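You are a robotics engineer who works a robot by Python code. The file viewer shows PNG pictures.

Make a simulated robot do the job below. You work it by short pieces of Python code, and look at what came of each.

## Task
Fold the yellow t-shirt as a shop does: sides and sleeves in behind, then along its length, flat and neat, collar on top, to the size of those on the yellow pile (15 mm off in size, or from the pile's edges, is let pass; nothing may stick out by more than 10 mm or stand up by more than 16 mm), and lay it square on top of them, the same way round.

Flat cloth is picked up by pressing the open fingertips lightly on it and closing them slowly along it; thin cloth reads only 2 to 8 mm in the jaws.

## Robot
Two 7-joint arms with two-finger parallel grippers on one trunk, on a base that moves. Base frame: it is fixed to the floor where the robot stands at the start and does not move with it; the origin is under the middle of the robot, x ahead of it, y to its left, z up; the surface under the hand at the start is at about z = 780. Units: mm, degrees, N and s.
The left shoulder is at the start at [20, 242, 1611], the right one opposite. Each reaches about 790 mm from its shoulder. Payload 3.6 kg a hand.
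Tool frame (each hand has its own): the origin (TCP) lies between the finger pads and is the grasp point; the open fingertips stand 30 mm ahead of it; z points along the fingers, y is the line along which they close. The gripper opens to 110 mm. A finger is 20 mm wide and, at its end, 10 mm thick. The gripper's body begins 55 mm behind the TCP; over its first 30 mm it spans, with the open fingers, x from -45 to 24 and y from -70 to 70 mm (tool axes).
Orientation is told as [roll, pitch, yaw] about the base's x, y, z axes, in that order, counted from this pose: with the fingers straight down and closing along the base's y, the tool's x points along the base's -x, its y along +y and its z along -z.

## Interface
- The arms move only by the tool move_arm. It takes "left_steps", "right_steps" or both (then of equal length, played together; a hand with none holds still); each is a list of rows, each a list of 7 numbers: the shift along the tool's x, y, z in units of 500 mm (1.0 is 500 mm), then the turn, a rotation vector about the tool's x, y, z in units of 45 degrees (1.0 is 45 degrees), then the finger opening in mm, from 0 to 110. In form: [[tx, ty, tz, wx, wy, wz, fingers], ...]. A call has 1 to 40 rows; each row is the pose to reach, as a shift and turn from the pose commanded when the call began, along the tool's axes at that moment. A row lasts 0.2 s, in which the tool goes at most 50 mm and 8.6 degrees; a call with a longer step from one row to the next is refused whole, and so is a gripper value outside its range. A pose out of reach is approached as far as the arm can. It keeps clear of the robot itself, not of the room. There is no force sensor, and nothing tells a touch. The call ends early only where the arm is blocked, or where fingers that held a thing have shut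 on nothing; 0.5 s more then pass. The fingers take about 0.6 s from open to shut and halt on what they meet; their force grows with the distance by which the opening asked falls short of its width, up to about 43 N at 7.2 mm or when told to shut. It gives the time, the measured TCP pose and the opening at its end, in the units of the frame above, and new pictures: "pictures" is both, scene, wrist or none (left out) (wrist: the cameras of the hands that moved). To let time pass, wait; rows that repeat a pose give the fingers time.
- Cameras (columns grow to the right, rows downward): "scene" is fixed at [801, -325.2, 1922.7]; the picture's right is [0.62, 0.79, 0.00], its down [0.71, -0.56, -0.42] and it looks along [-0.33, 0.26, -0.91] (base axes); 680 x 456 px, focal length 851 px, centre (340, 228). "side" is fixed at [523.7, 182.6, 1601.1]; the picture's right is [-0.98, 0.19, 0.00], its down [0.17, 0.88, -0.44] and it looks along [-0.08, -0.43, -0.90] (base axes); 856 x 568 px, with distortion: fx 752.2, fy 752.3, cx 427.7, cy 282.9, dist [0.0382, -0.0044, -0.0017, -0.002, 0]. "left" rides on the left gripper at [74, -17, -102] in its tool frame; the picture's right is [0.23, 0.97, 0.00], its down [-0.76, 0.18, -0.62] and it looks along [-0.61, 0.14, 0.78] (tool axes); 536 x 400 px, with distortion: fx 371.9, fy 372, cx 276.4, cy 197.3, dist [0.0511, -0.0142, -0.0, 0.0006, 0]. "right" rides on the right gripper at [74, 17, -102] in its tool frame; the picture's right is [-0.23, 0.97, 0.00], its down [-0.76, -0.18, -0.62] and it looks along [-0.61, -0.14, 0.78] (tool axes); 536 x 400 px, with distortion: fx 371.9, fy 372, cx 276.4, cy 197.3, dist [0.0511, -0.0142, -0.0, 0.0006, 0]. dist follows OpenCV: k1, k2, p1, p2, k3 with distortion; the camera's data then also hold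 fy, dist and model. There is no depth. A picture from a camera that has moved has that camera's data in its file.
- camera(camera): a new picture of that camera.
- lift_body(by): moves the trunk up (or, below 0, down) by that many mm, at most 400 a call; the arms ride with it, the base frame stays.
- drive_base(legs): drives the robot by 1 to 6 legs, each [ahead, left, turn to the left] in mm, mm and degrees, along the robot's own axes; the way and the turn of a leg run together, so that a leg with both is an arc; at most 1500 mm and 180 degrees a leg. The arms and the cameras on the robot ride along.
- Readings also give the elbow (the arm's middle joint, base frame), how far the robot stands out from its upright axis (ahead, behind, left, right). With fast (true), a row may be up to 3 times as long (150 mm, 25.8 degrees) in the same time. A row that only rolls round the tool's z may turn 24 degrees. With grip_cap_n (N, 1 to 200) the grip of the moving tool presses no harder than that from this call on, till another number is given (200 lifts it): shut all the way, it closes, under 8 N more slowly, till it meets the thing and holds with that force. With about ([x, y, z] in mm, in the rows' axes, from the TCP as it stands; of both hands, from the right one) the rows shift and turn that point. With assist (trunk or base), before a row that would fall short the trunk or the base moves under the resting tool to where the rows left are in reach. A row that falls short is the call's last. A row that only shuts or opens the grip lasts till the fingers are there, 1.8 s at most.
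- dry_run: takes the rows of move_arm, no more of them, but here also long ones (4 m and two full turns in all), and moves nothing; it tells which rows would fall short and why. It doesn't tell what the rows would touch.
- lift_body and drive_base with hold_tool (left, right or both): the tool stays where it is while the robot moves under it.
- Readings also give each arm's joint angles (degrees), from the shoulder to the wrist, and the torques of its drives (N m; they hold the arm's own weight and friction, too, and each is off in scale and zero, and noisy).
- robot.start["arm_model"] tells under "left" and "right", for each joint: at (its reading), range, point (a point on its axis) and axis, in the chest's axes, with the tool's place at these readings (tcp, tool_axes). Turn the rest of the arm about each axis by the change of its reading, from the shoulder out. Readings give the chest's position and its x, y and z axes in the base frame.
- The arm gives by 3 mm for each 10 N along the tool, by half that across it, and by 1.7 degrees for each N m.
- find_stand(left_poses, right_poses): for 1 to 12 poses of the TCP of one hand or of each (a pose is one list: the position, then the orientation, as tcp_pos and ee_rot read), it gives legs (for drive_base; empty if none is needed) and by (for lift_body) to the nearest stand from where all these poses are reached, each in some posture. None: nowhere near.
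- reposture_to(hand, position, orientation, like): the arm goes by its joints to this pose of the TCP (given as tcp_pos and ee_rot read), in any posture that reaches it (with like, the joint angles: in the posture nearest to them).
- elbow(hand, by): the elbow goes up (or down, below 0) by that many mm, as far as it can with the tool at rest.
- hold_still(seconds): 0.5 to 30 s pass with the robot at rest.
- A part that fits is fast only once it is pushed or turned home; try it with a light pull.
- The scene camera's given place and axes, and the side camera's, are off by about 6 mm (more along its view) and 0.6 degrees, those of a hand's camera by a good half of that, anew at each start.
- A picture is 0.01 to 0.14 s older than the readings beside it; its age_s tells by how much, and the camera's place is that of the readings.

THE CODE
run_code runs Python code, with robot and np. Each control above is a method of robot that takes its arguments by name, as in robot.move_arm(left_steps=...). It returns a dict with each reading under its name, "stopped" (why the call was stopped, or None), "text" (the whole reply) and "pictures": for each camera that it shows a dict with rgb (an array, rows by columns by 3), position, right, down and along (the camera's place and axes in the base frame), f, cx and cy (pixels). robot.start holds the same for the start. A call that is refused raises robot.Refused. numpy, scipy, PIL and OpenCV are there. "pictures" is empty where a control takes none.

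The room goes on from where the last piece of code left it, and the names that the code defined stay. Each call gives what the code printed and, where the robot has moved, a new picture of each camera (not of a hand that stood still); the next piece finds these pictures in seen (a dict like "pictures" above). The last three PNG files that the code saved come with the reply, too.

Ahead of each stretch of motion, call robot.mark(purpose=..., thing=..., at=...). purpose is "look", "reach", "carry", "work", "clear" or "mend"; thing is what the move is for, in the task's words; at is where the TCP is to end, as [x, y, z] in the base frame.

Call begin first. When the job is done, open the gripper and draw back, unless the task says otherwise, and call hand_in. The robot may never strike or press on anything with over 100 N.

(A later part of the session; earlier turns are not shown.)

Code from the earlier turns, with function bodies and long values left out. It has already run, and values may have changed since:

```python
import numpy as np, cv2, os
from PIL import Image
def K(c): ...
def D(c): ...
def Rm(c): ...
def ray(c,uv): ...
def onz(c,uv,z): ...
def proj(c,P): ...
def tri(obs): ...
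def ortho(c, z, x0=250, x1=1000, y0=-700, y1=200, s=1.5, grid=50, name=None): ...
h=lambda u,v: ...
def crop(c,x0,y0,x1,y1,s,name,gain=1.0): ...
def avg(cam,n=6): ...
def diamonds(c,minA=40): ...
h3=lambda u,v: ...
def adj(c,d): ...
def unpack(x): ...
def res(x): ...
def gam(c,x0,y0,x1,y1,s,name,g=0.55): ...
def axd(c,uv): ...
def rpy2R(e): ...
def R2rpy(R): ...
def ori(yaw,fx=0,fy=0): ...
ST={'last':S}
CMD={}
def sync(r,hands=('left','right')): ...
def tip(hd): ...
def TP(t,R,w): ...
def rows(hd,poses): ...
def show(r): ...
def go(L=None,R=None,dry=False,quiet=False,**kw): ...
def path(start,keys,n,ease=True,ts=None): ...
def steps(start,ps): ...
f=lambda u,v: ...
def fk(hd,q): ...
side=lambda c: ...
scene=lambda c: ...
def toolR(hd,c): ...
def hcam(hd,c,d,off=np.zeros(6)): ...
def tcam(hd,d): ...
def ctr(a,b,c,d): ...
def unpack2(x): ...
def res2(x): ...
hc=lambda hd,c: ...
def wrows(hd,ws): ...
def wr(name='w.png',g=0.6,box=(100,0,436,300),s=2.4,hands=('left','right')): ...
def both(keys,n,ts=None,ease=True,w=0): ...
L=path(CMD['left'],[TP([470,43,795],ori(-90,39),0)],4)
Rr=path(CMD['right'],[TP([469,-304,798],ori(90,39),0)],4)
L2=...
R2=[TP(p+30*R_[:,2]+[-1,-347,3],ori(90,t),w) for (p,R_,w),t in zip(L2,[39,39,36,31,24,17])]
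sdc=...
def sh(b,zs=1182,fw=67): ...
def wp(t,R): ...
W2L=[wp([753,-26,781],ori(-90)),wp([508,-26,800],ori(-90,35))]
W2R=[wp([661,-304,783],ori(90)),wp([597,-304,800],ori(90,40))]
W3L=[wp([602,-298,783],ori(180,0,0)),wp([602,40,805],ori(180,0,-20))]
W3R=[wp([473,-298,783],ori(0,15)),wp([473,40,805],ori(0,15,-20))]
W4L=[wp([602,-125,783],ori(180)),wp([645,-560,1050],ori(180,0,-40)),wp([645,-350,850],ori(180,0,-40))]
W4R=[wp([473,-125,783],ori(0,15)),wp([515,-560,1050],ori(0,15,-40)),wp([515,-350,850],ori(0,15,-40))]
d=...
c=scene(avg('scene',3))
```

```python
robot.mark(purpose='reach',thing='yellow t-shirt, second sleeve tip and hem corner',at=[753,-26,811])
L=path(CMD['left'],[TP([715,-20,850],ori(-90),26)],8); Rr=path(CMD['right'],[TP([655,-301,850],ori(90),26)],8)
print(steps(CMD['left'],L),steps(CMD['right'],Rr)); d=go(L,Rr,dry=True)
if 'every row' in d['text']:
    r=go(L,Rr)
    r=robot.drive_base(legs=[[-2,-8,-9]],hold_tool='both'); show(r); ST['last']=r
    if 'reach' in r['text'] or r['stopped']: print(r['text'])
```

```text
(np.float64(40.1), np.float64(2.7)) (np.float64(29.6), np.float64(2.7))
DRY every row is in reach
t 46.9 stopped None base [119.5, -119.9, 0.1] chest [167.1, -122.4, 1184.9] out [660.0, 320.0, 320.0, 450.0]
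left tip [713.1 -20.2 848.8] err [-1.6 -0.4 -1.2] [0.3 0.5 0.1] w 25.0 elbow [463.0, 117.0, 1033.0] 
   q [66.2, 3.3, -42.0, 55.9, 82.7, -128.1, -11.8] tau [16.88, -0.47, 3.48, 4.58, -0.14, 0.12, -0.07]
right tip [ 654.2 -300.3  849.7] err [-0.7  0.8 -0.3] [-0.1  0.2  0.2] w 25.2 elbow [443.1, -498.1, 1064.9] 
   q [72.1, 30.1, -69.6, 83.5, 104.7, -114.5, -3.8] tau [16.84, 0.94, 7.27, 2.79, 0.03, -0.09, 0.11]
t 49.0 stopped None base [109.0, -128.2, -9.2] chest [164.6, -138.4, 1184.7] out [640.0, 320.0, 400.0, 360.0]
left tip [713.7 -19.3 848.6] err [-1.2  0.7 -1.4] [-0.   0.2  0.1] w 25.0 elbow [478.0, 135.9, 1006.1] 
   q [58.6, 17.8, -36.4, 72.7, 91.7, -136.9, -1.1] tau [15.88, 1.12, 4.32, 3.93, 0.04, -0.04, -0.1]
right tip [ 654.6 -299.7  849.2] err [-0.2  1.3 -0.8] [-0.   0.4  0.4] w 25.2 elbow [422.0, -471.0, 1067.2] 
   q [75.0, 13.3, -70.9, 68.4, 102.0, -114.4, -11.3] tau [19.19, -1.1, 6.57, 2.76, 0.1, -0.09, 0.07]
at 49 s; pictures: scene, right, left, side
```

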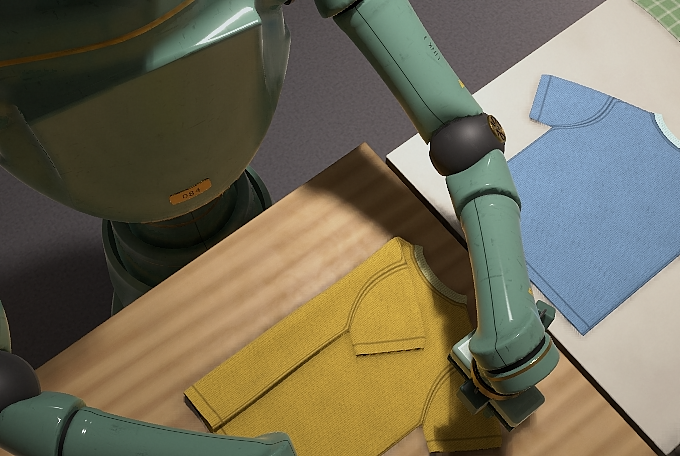

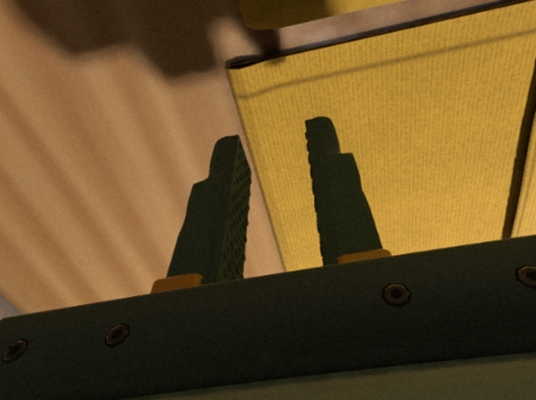

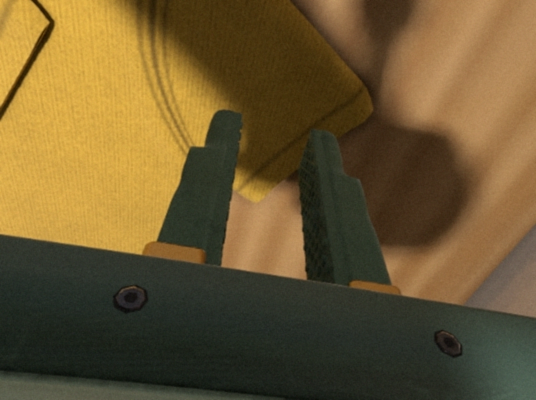

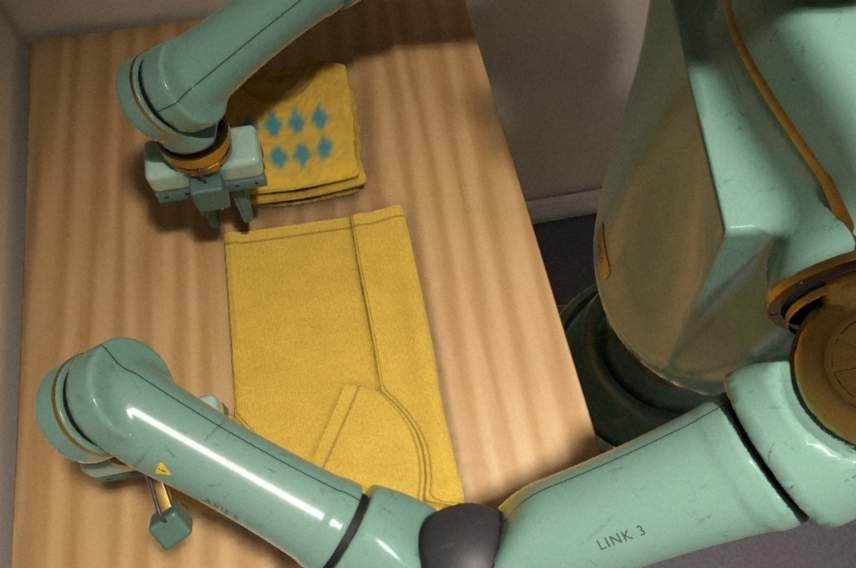

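```python
def gm(c,g=0.6):
    c=dict(c); c['rgb']=((c['rgb']/255.)**g*255).astype(np.uint8); return c
cl=gm(hc('left',avg('left',3))); cr=gm(hc('right',avg('right',3)))
a=ortho(cl,784,680,800,-110,30,s=6,grid=10); b=ortho(cr,784,590,710,-350,-230,s=6,grid=10)
Image.fromarray(np.hstack([a,b])).save('o1.png')
```

```text
at 49 s; pictures: o1.png
```

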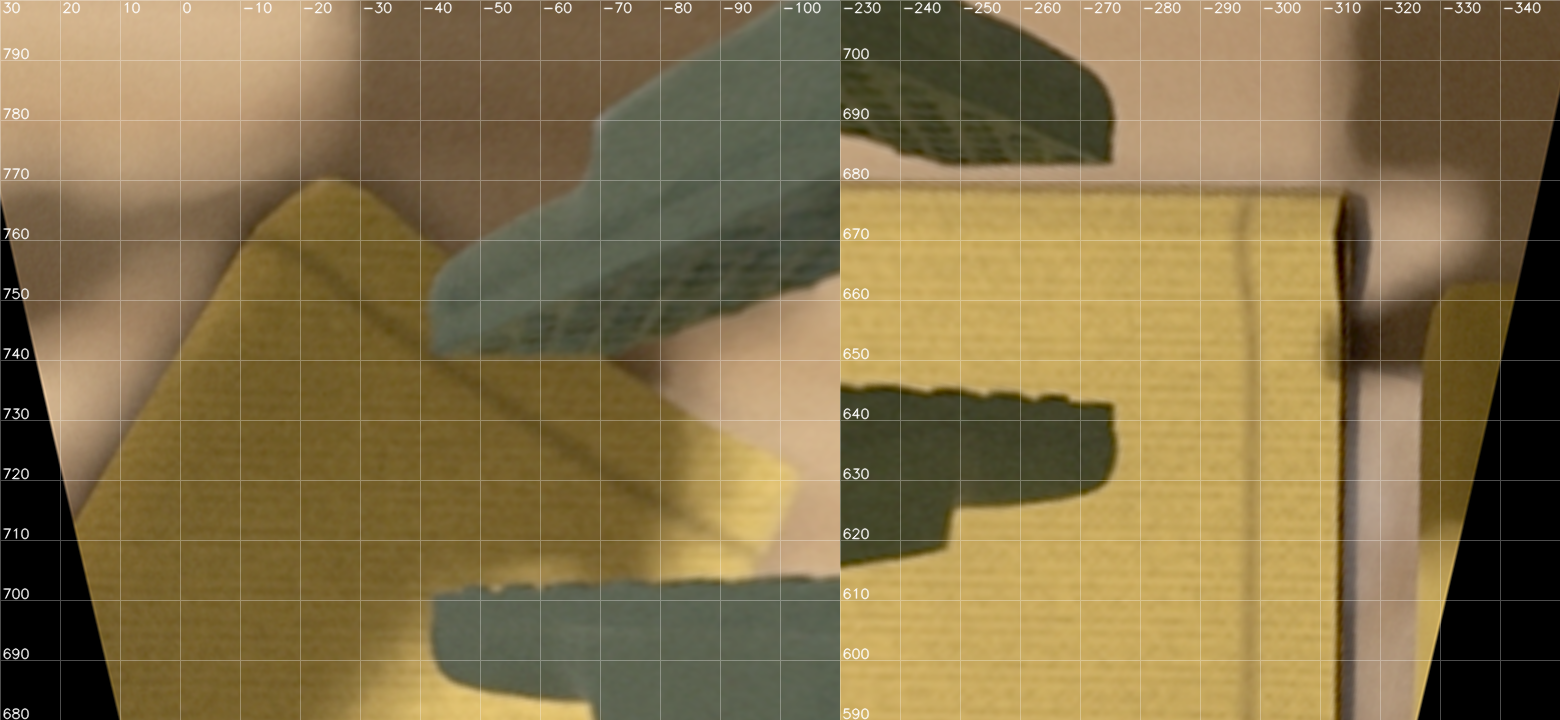

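```python
L=path(CMD['left'],[TP([748,-26,810],ori(-90),26),TP([752,-26,792],ori(-90),26),TP([752,-26,780],ori(-90),26)],6,ts=[0,3,4.5,6])
Rr=path(CMD['right'],[TP([660,-303,812],ori(90),26),TP([661,-303,795],ori(90),26),TP([661,-303,783],ori(90),26)],6,ts=[0,3,4.5,6])
d=go(L,Rr,dry=True)
if 'every row' in d['text']:
    r=go(L,Rr)
    ez=[r[hd+'_tcp_pos'][2]-CMD[hd][0][2] for hd in ('left','right')]; print(ez)
    if min(ez)>1.0 and max(ez)<4.5:
        ws=[21,16,11,6,0]; r=go(wrows('left',ws),wrows('right',ws))
    wr()
```

```text
DRY every row is in reach
t 50.6 stopped None base [109.0, -128.2, -9.2] chest [163.0, -138.7, 1185.2] out [670.0, 320.0, 360.0, 340.0]
left tip [750.8 -25.7 782.2] err [-1.1  0.3  2.2] [-0.   0.1 -0. ] w 25.0 elbow [489.1, 94.0, 1018.8] 
   q [62.6, 10.6, -38.2, 47.1, 72.3, -111.6, -25.8] tau [12.56, -0.13, 2.0, 3.02, 0.03, 0.03, -0.05]
right tip [ 660.1 -301.9  785.1] err [-0.7  1.1  2.1] [-0.   0.4  0.4] w 25.2 elbow [415.1, -449.0, 1039.9] 
   q [69.8, 9.5, -70.9, 58.2, 91.9, -104.3, -21.8] tau [15.19, -0.84, 4.18, 2.06, 0.19, 0.04, 0.12]
[np.float64(2.2000000000000455), np.float64(2.1000000000000227)]
t 52.6 stopped None base [109.0, -128.2, -9.2] chest [163.3, -138.9, 1184.9] out [670.0, 320.0, 360.0, 340.0]
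left tip [750.8 -25.7 782.3] err [-1.1  0.2  2.3] [0.1 0.1 0. ] w 0.0 elbow [489.0, 94.1, 1018.1] 
   q [62.5, 10.7, -38.2, 47.3, 72.4, -111.9, -25.6] tau [13.37, 0.07, 2.07, 2.59, 0.05, -0.11, -0.04]
right tip [ 659.7 -301.5  785.3] err [-1.2  1.5  2.3] [-0.   0.2  0.2] w 2.0 elbow [414.9, -450.2, 1040.1] 
   q [69.7, 9.7, -70.9, 58.8, 91.8, -104.4, -21.3] tau [14.34, -1.76, 4.28, 1.67, 0.04, 0.0, 0.09]
at 53 s; pictures: scene, right, left, side, w.png
```

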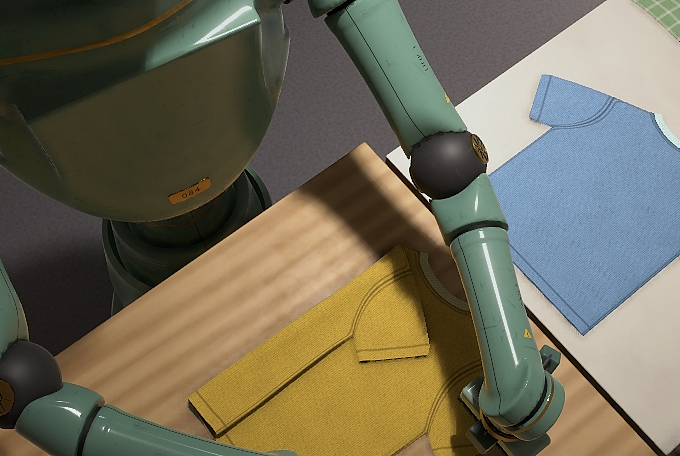

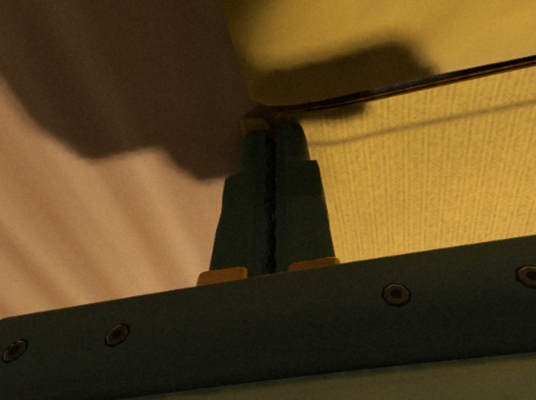

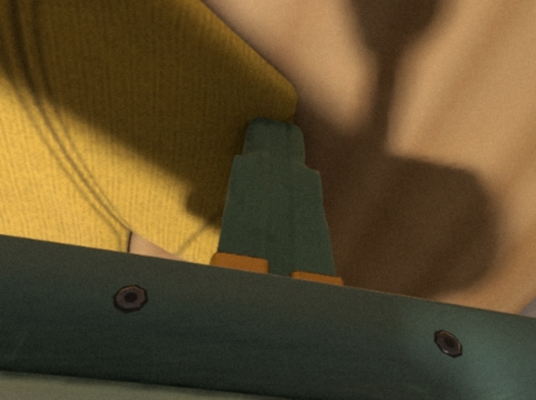

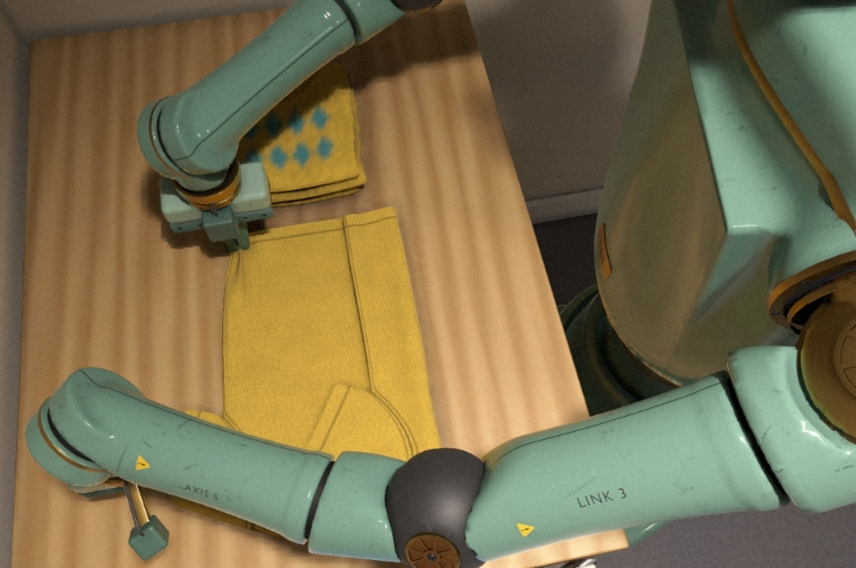

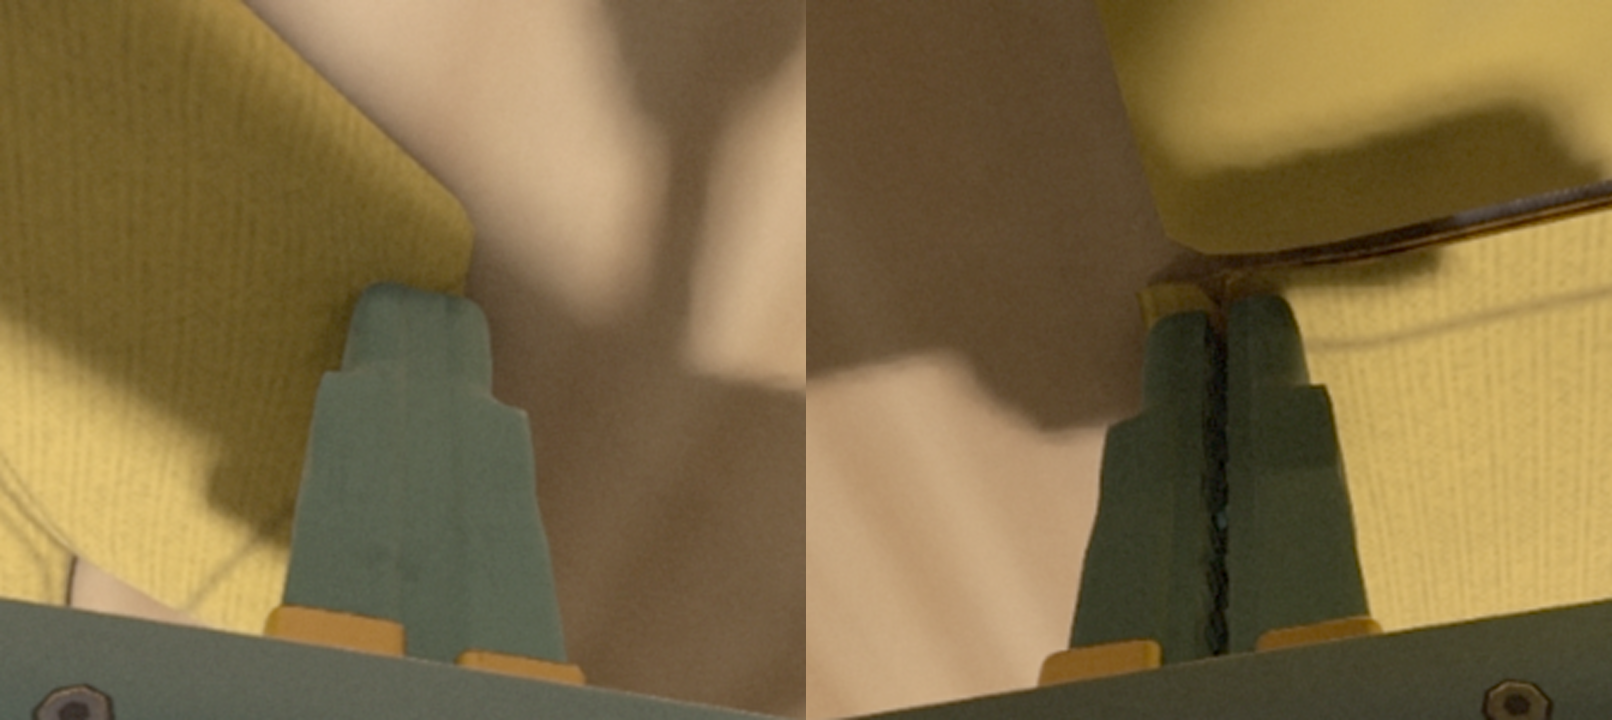

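```python
robot.mark(purpose='mend',thing='yellow t-shirt, sleeve tip grip',at=[748,-26,835])
r=go(L=path(CMD['left'],[TP([748,-26,805],ori(-90),0)],3))
wr(hands=('left',),box=(100,0,436,280),s=4)
```

```text
t 54.4 stopped None base [109.0, -128.2, -9.2] chest [163.7, -138.5, 1184.7] out [670.0, 320.0, 360.0, 340.0]
left tip [746.7 -26.  803.6] err [-1.1 -0.1 -1.4] [0.1 0.3 0.1] w 0.0 elbow [488.1, 101.0, 1017.0] 
   q [62.2, 11.8, -37.0, 52.9, 75.9, -118.7, -20.2] tau [17.21, 0.38, 3.2, 4.6, -0.04, 0.01, -0.06]
right tip [ 660.  -301.4  785.3] err [-0.9  1.6  2.3] [-0.   0.2  0.3] w 2.0 elbow [414.9, -450.2, 1040.1] 
   q [69.7, 9.8, -70.9, 59.0, 91.9, -104.4, -21.2] tau [14.24, -1.42, 4.12, 2.06, 0.0, 0.07, 0.05]
at 54 s; pictures: scene, left, side, w.png
```

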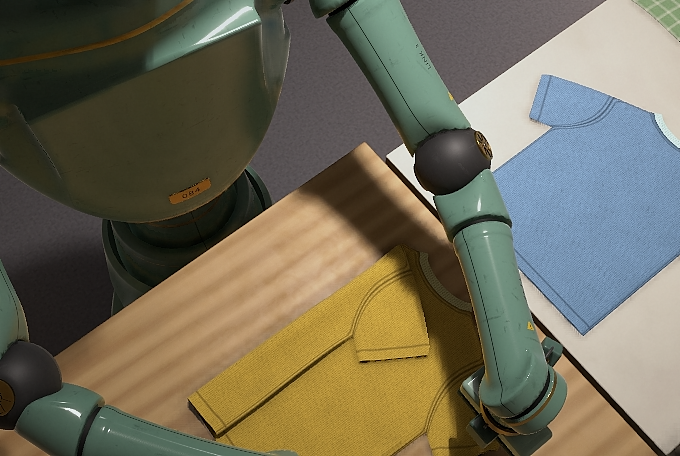

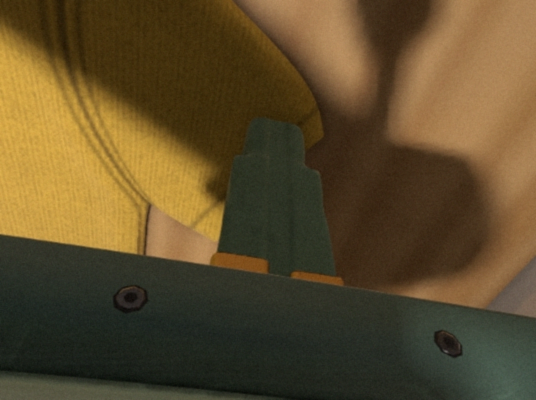

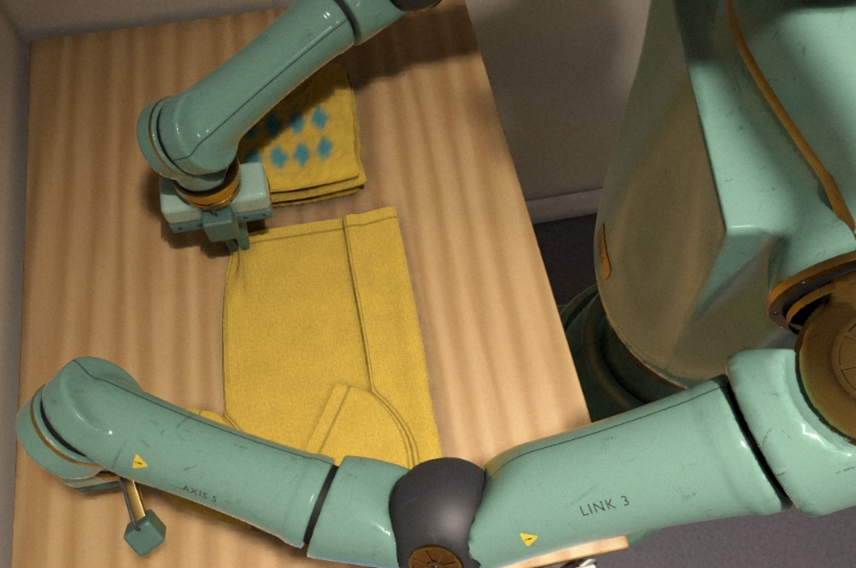

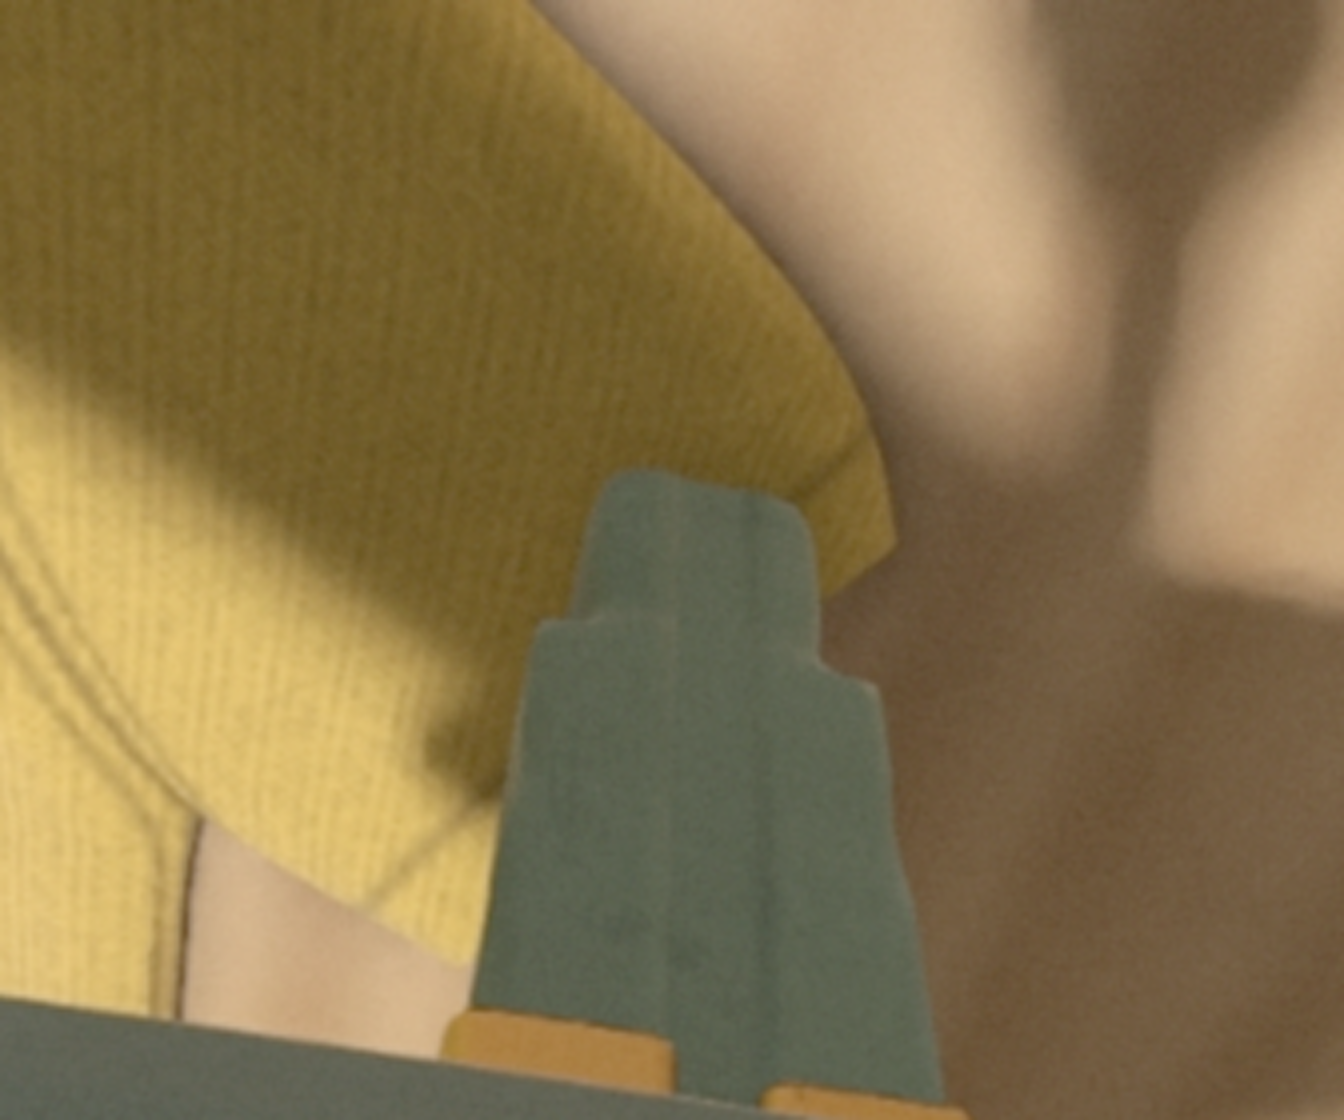

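```python
cl=gm(hc('left',avg('left',3))); a=ortho(cl,785,660,800,-120,40,s=6,grid=10,name='o1.png')
c=scene(avg('scene',3)); ortho(c,783,420,830,-360,120,s=2.5,grid=20,name='o3.png');
c=side(avg('side',3)); ortho(c,783,420,830,-360,120,s=2.5,grid=20,name='o2.png');
```

```text
at 54 s; pictures: o1.png, o3.png, o2.png
```

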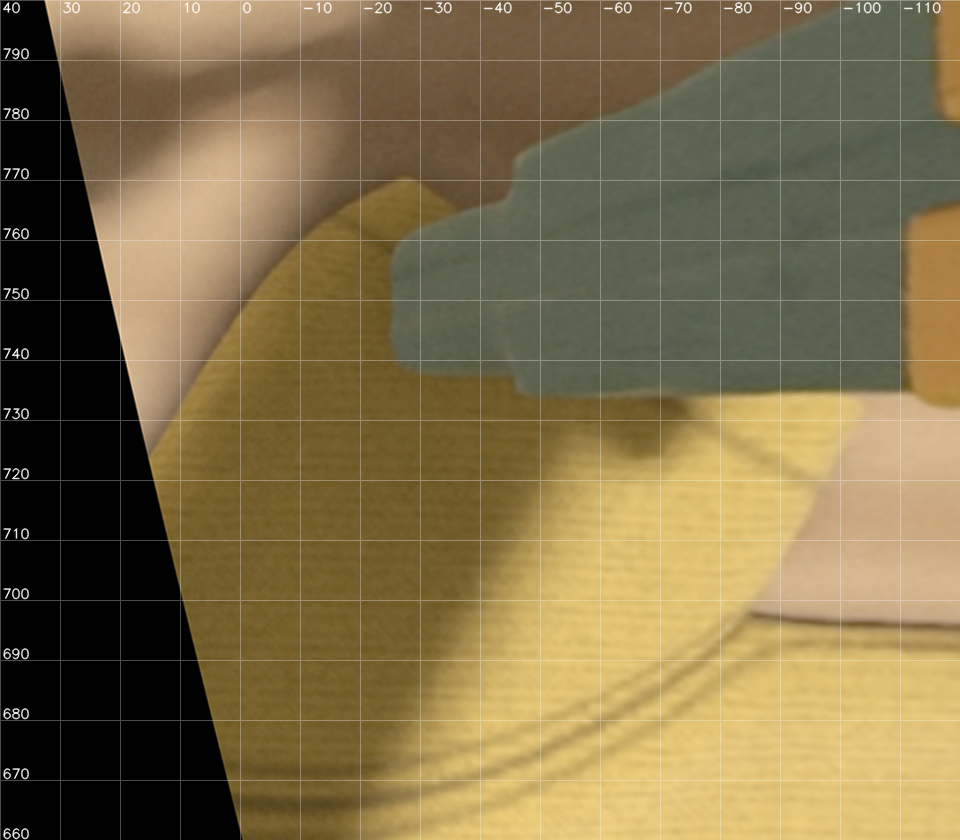

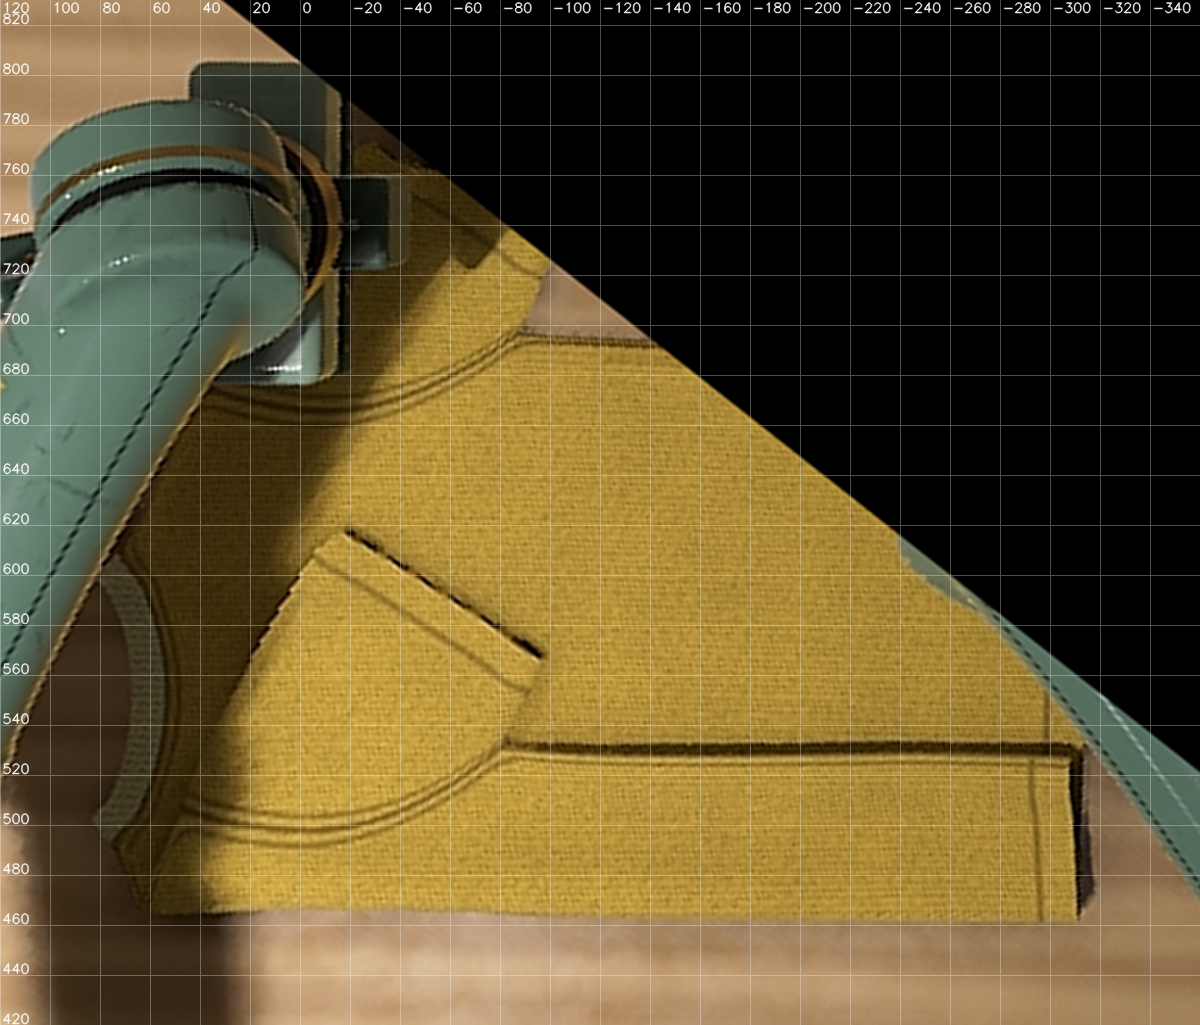

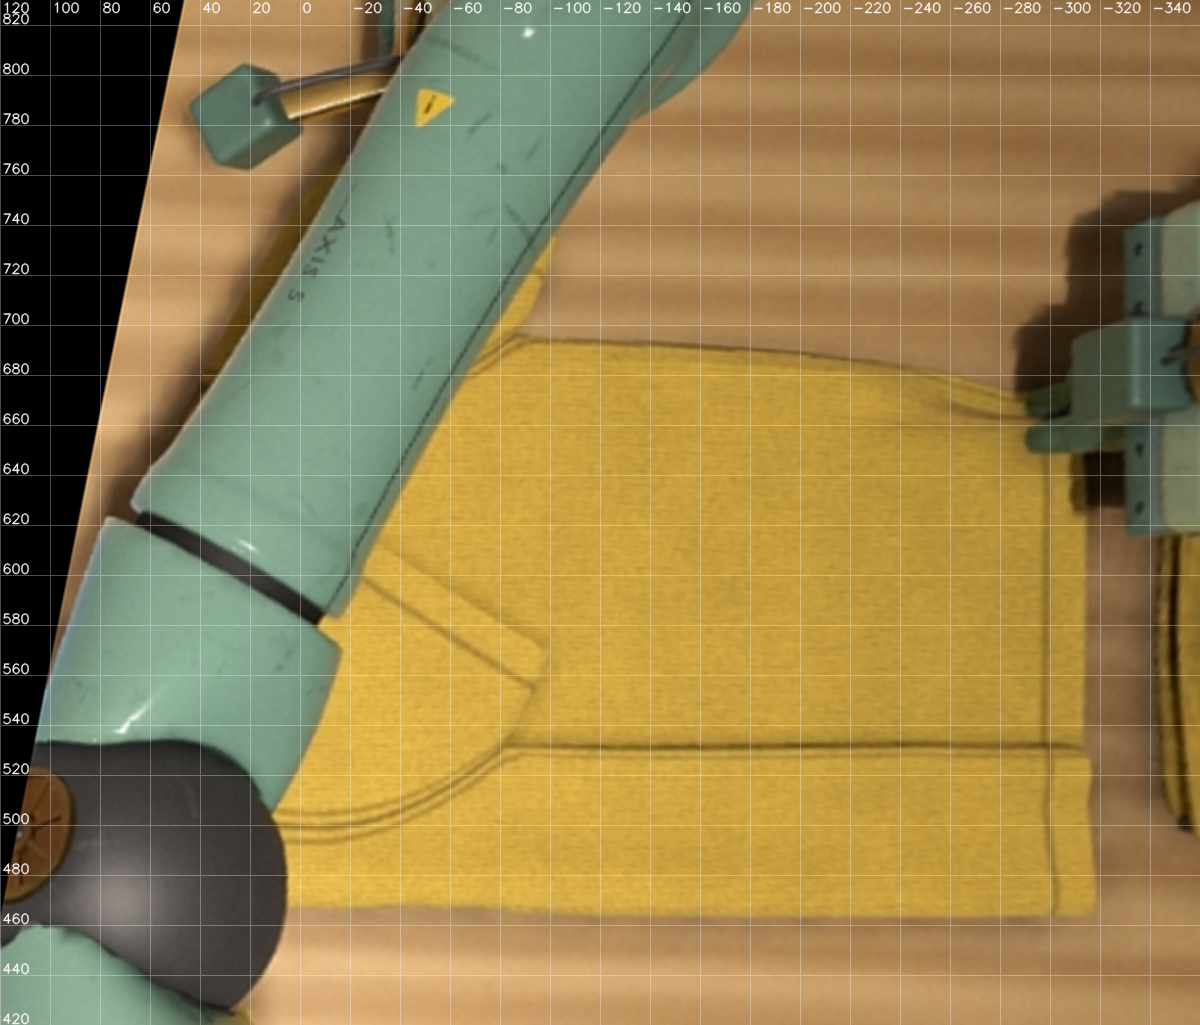

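```python
robot.mark(purpose='mend',thing='yellow t-shirt, sleeve tip grip',at=[724,-27,810])
L=[TP([745,-27,804],ori(-90),36),TP([742,-27,800],ori(-90),36),TP([742,-27,792],ori(-90),36),TP([742,-27,785],ori(-90),36),TP([742,-27,780],ori(-90),36)]
r=go(L=L)
wr(hands=('left',),box=(100,0,436,280),s=3,name='w0.png')
ez=r['left_tcp_pos'][2]-CMD['left'][0][2]
if 1<ez<4.5:
    L=[TP([742-(36-max(w,3))/2*0.9,-27,780],ori(-90),w) for w in [31,26,21,16,11,6,0]]
    r=go(L=L)
    wr(hands=('left',),box=(100,0,436,280),s=3)
```

```text
t 55.6 stopped None base [109.0, -128.1, -9.2] chest [162.5, -138.5, 1185.0] out [660.0, 320.0, 360.0, 340.0]
left tip [741.4 -26.5 782.3] err [-0.5  0.4  2.3] [0.1 0.1 0.1] w 36.0 elbow [483.1, 101.2, 1008.9] 
   q [60.4, 11.7, -37.7, 52.0, 73.4, -114.5, -22.4] tau [12.36, 1.15, 2.34, 3.45, 0.04, 0.09, -0.03]
right tip [ 659.7 -301.4  785.4] err [-1.2  1.6  2.4] [-0.   0.1  0.3] w 2.0 elbow [414.9, -450.2, 1040.1] 
   q [69.7, 9.8, -70.9, 58.9, 91.7, -104.2, -21.4] tau [13.96, -1.67, 4.35, 2.13, 0.12, -0.1, 0.02]
t 57.2 stopped None base [109.0, -128.2, -9.2] chest [162.9, -138.6, 1184.8] out [650.0, 320.0, 370.0, 340.0]
left tip [727.3 -27.5 782.2] err [ 0.1 -0.6  2.2] [ 0.1 -0.2  0.1] w 2.5 elbow [473.9, 112.1, 996.0] 
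   q [57.2, 13.4, -37.5, 59.3, 75.1, -118.0, -17.9] tau [9.93, 1.21, 2.12, 2.49, 0.28, -0.17, -0.07]
right tip [ 659.8 -301.4  785.3] err [-1.1  1.6  2.3] [-0.   0.1  0.3] w 2.0 elbow [414.9, -450.2, 1040.1] 
   q [69.7, 9.8, -70.9, 58.9, 91.8, -104.3, -21.3] tau [14.68, -1.14, 3.53, 1.91, -0.04, 0.1, 0.06]
at 57 s; pictures: scene, left, side, w0.png, w.png
```

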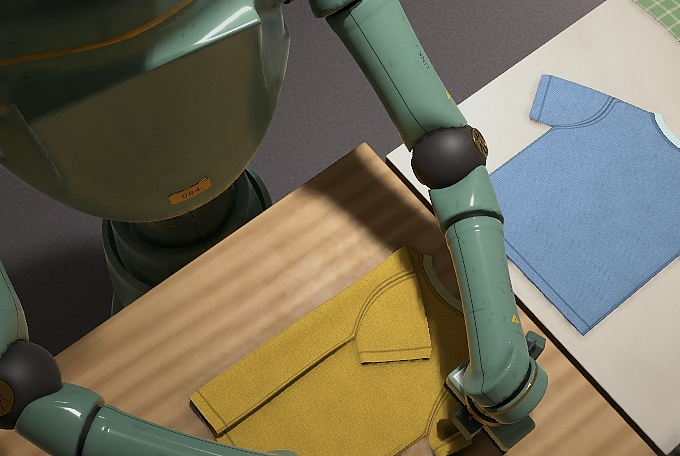

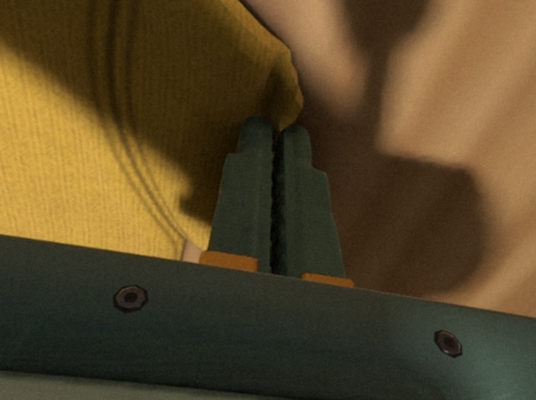

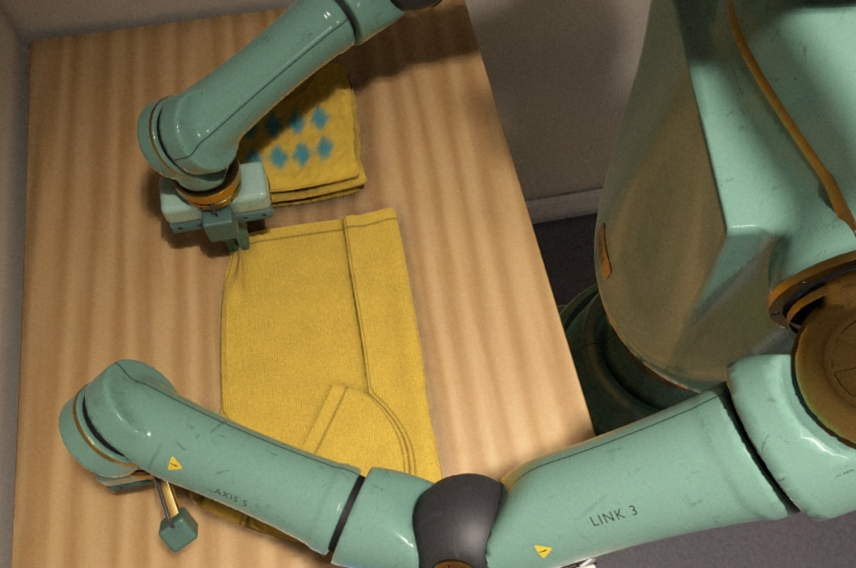

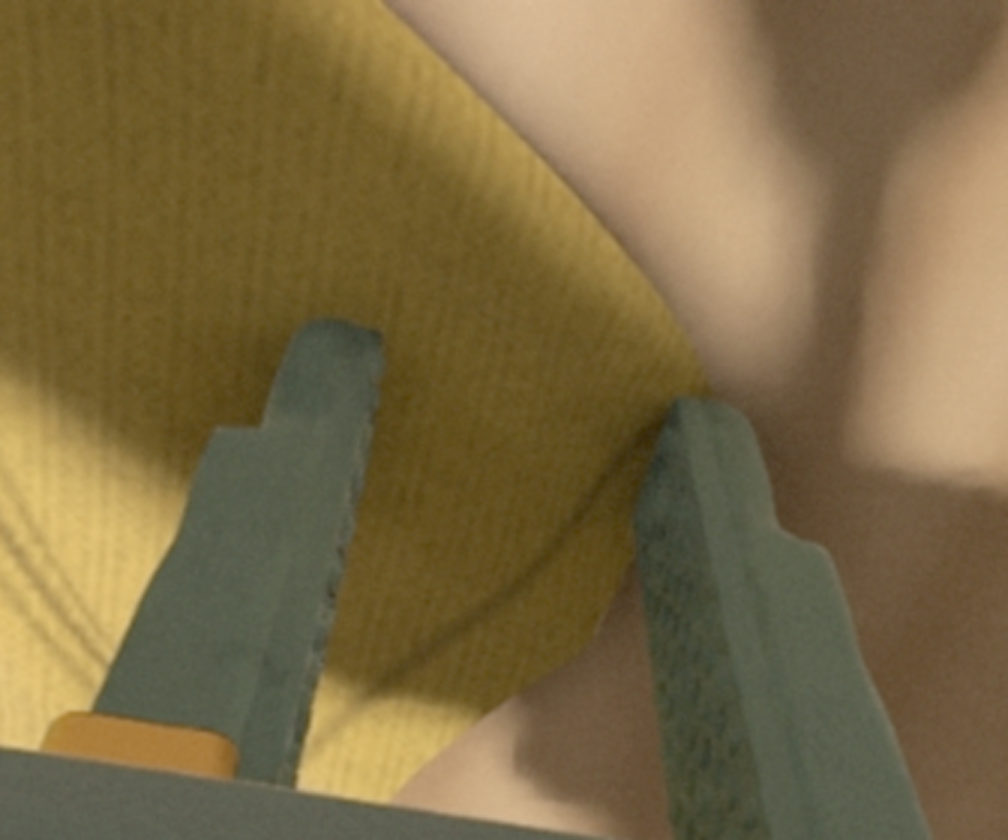

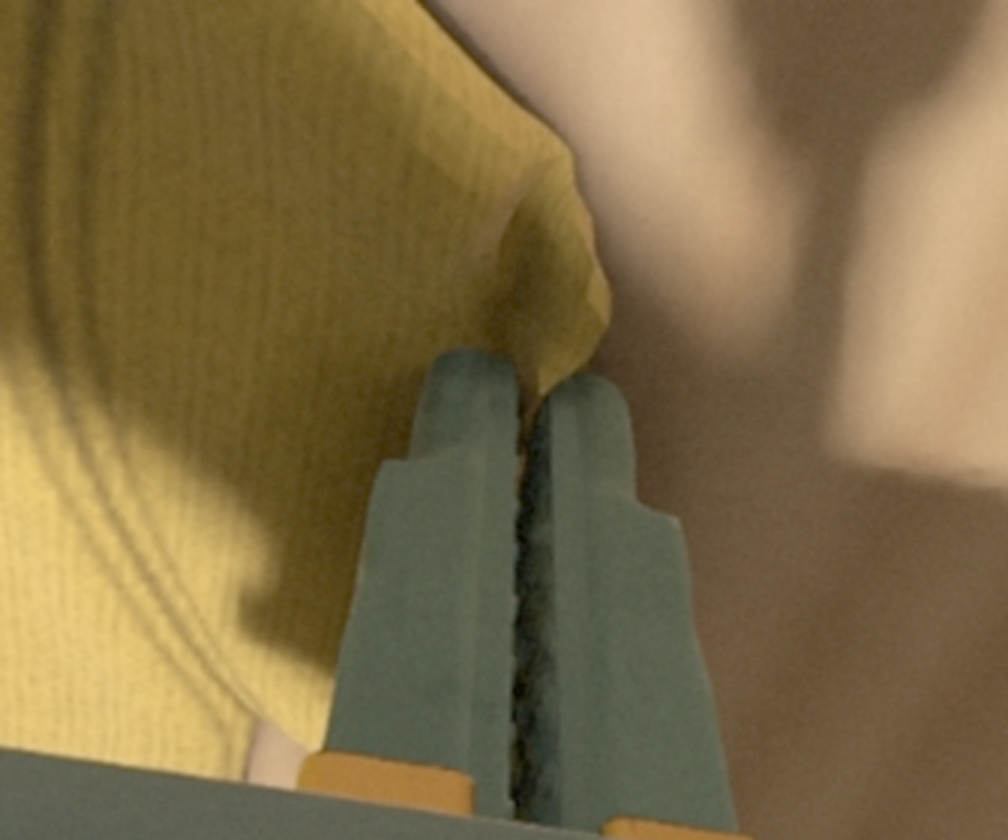

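```python
robot.mark(purpose='work',thing='yellow t-shirt: fold the second side and sleeve onto its back',at=[531,-27,822])
def arc(x0,x1,y,z0,z1,hh,yaw,t1,us):
    out=[]
    for u in us:
        th=np.pi*u; x=(x0+x1)/2+(x0-x1)/2*np.cos(th); z=z0+(z1-z0)*u+hh*np.sin(th)
        out.append(TP([x,y,z],ori(yaw,t1*u),0))
    return out
def arcs(us): return arc(727,551,-27,782,800,76,-90,38,us),arc(661,607,-303,785,799,24,90,38,us)
L,Rr=arcs(np.linspace(0,1,19)[1:]); d=go(L,Rr,dry=True); print(steps(CMD['left'],L))
if 'every row' in d['text']:
    r=go(L[:8],Rr[:8]); wr(box=(60,0,476,300),s=2,g=0.55)
```

```text
DRY every row is in reach
(np.float64(16.4), np.float64(2.1))
t 59.3 stopped None base [109.0, -128.2, -9.2] chest [164.5, -138.8, 1184.7] out [580.0, 320.0, 440.0, 410.0]
left tip [653.  -27.4 863.3] err [-1.1 -0.4 -1.5] [-0.1  0.5  0.1] w 2.5 elbow [429.1, 187.0, 965.0] 
   q [45.4, 26.4, -39.1, 107.2, 83.4, -135.8, 13.3] tau [12.45, 1.06, 4.7, 3.95, -0.32, -0.01, -0.1]
right tip [ 637.7 -302.2  814.7] err [-0.7  0.6 -0.1] [0.3 0.7 0.2] w 2.0 elbow [380.0, -517.0, 1026.9] 
   q [65.6, 23.2, -72.6, 90.4, 77.8, -99.5, -6.5] tau [15.89, -1.05, 7.06, 3.1, -0.06, -0.17, 0.07]
at 59 s; pictures: scene, right, left, side, w.png
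```

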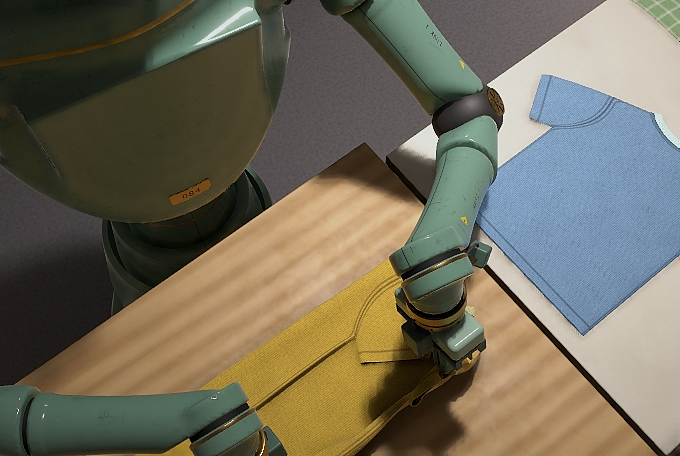

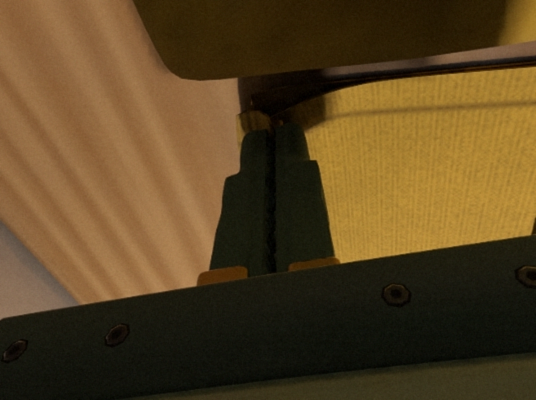

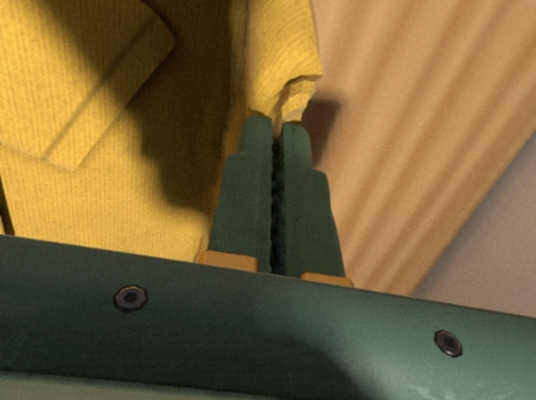

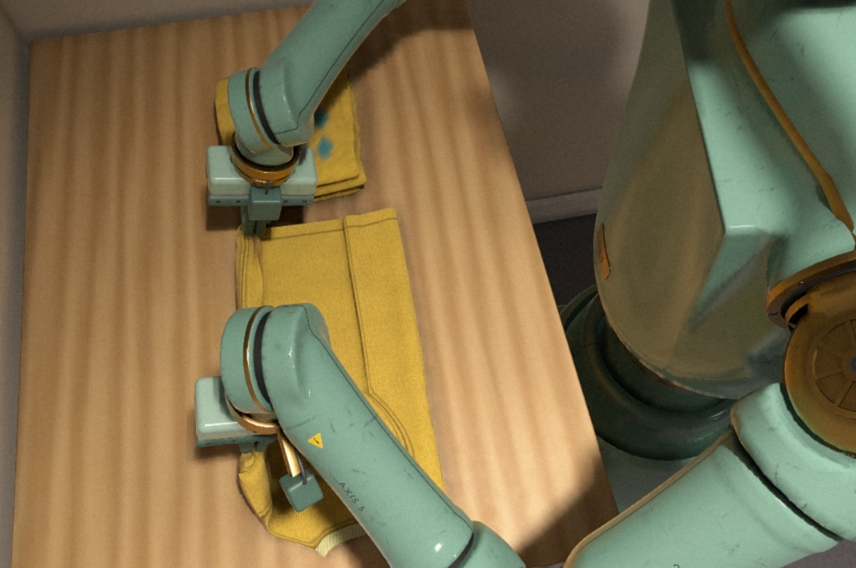

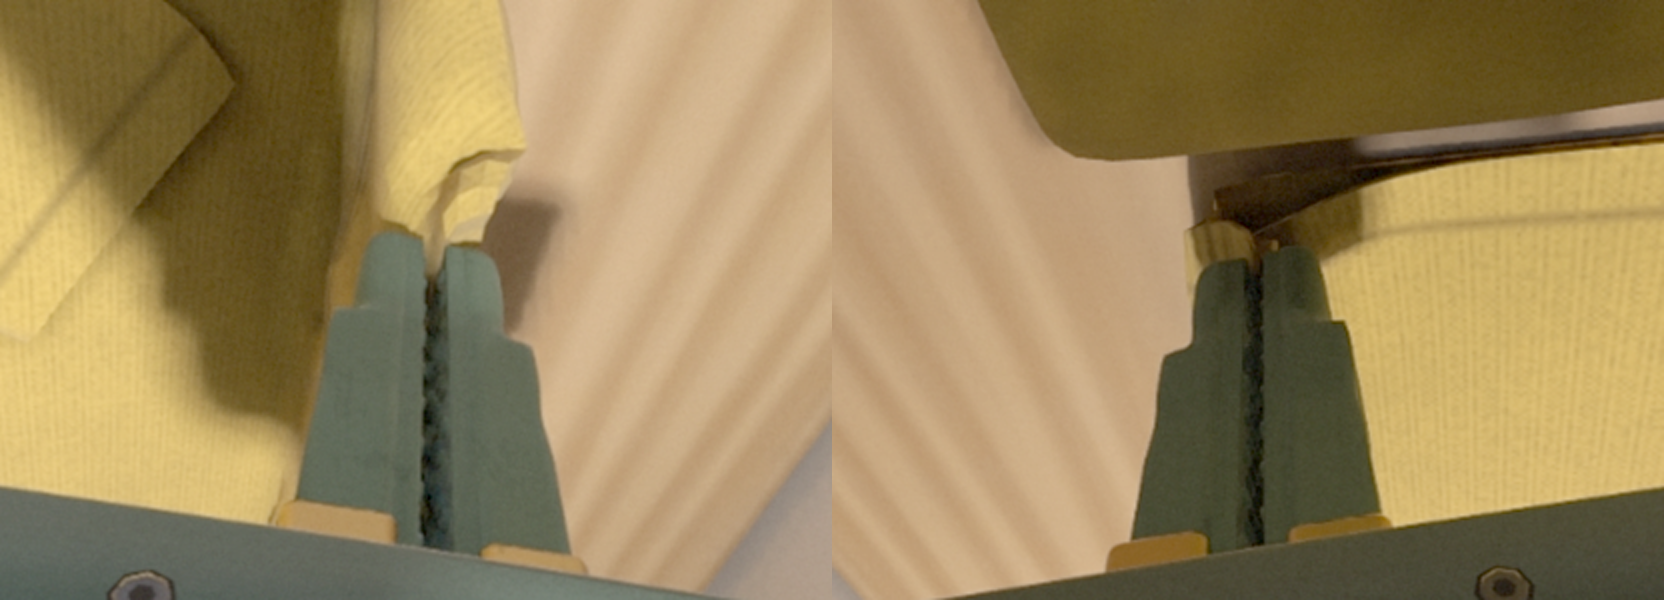

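```python
c=hc('right',avg('right',8)); gam(c,210,60,370,160,9,'g1.png',0.4)
c=avg('side',4); gam(c,200,190,400,568,4,'g2.png',0.8)
c=avg('scene',4); gam(c,300,280,520,456,6,'g3.png',0.7)
```

```text
at 59 s; pictures: g1.png, g2.png, g3.png
```

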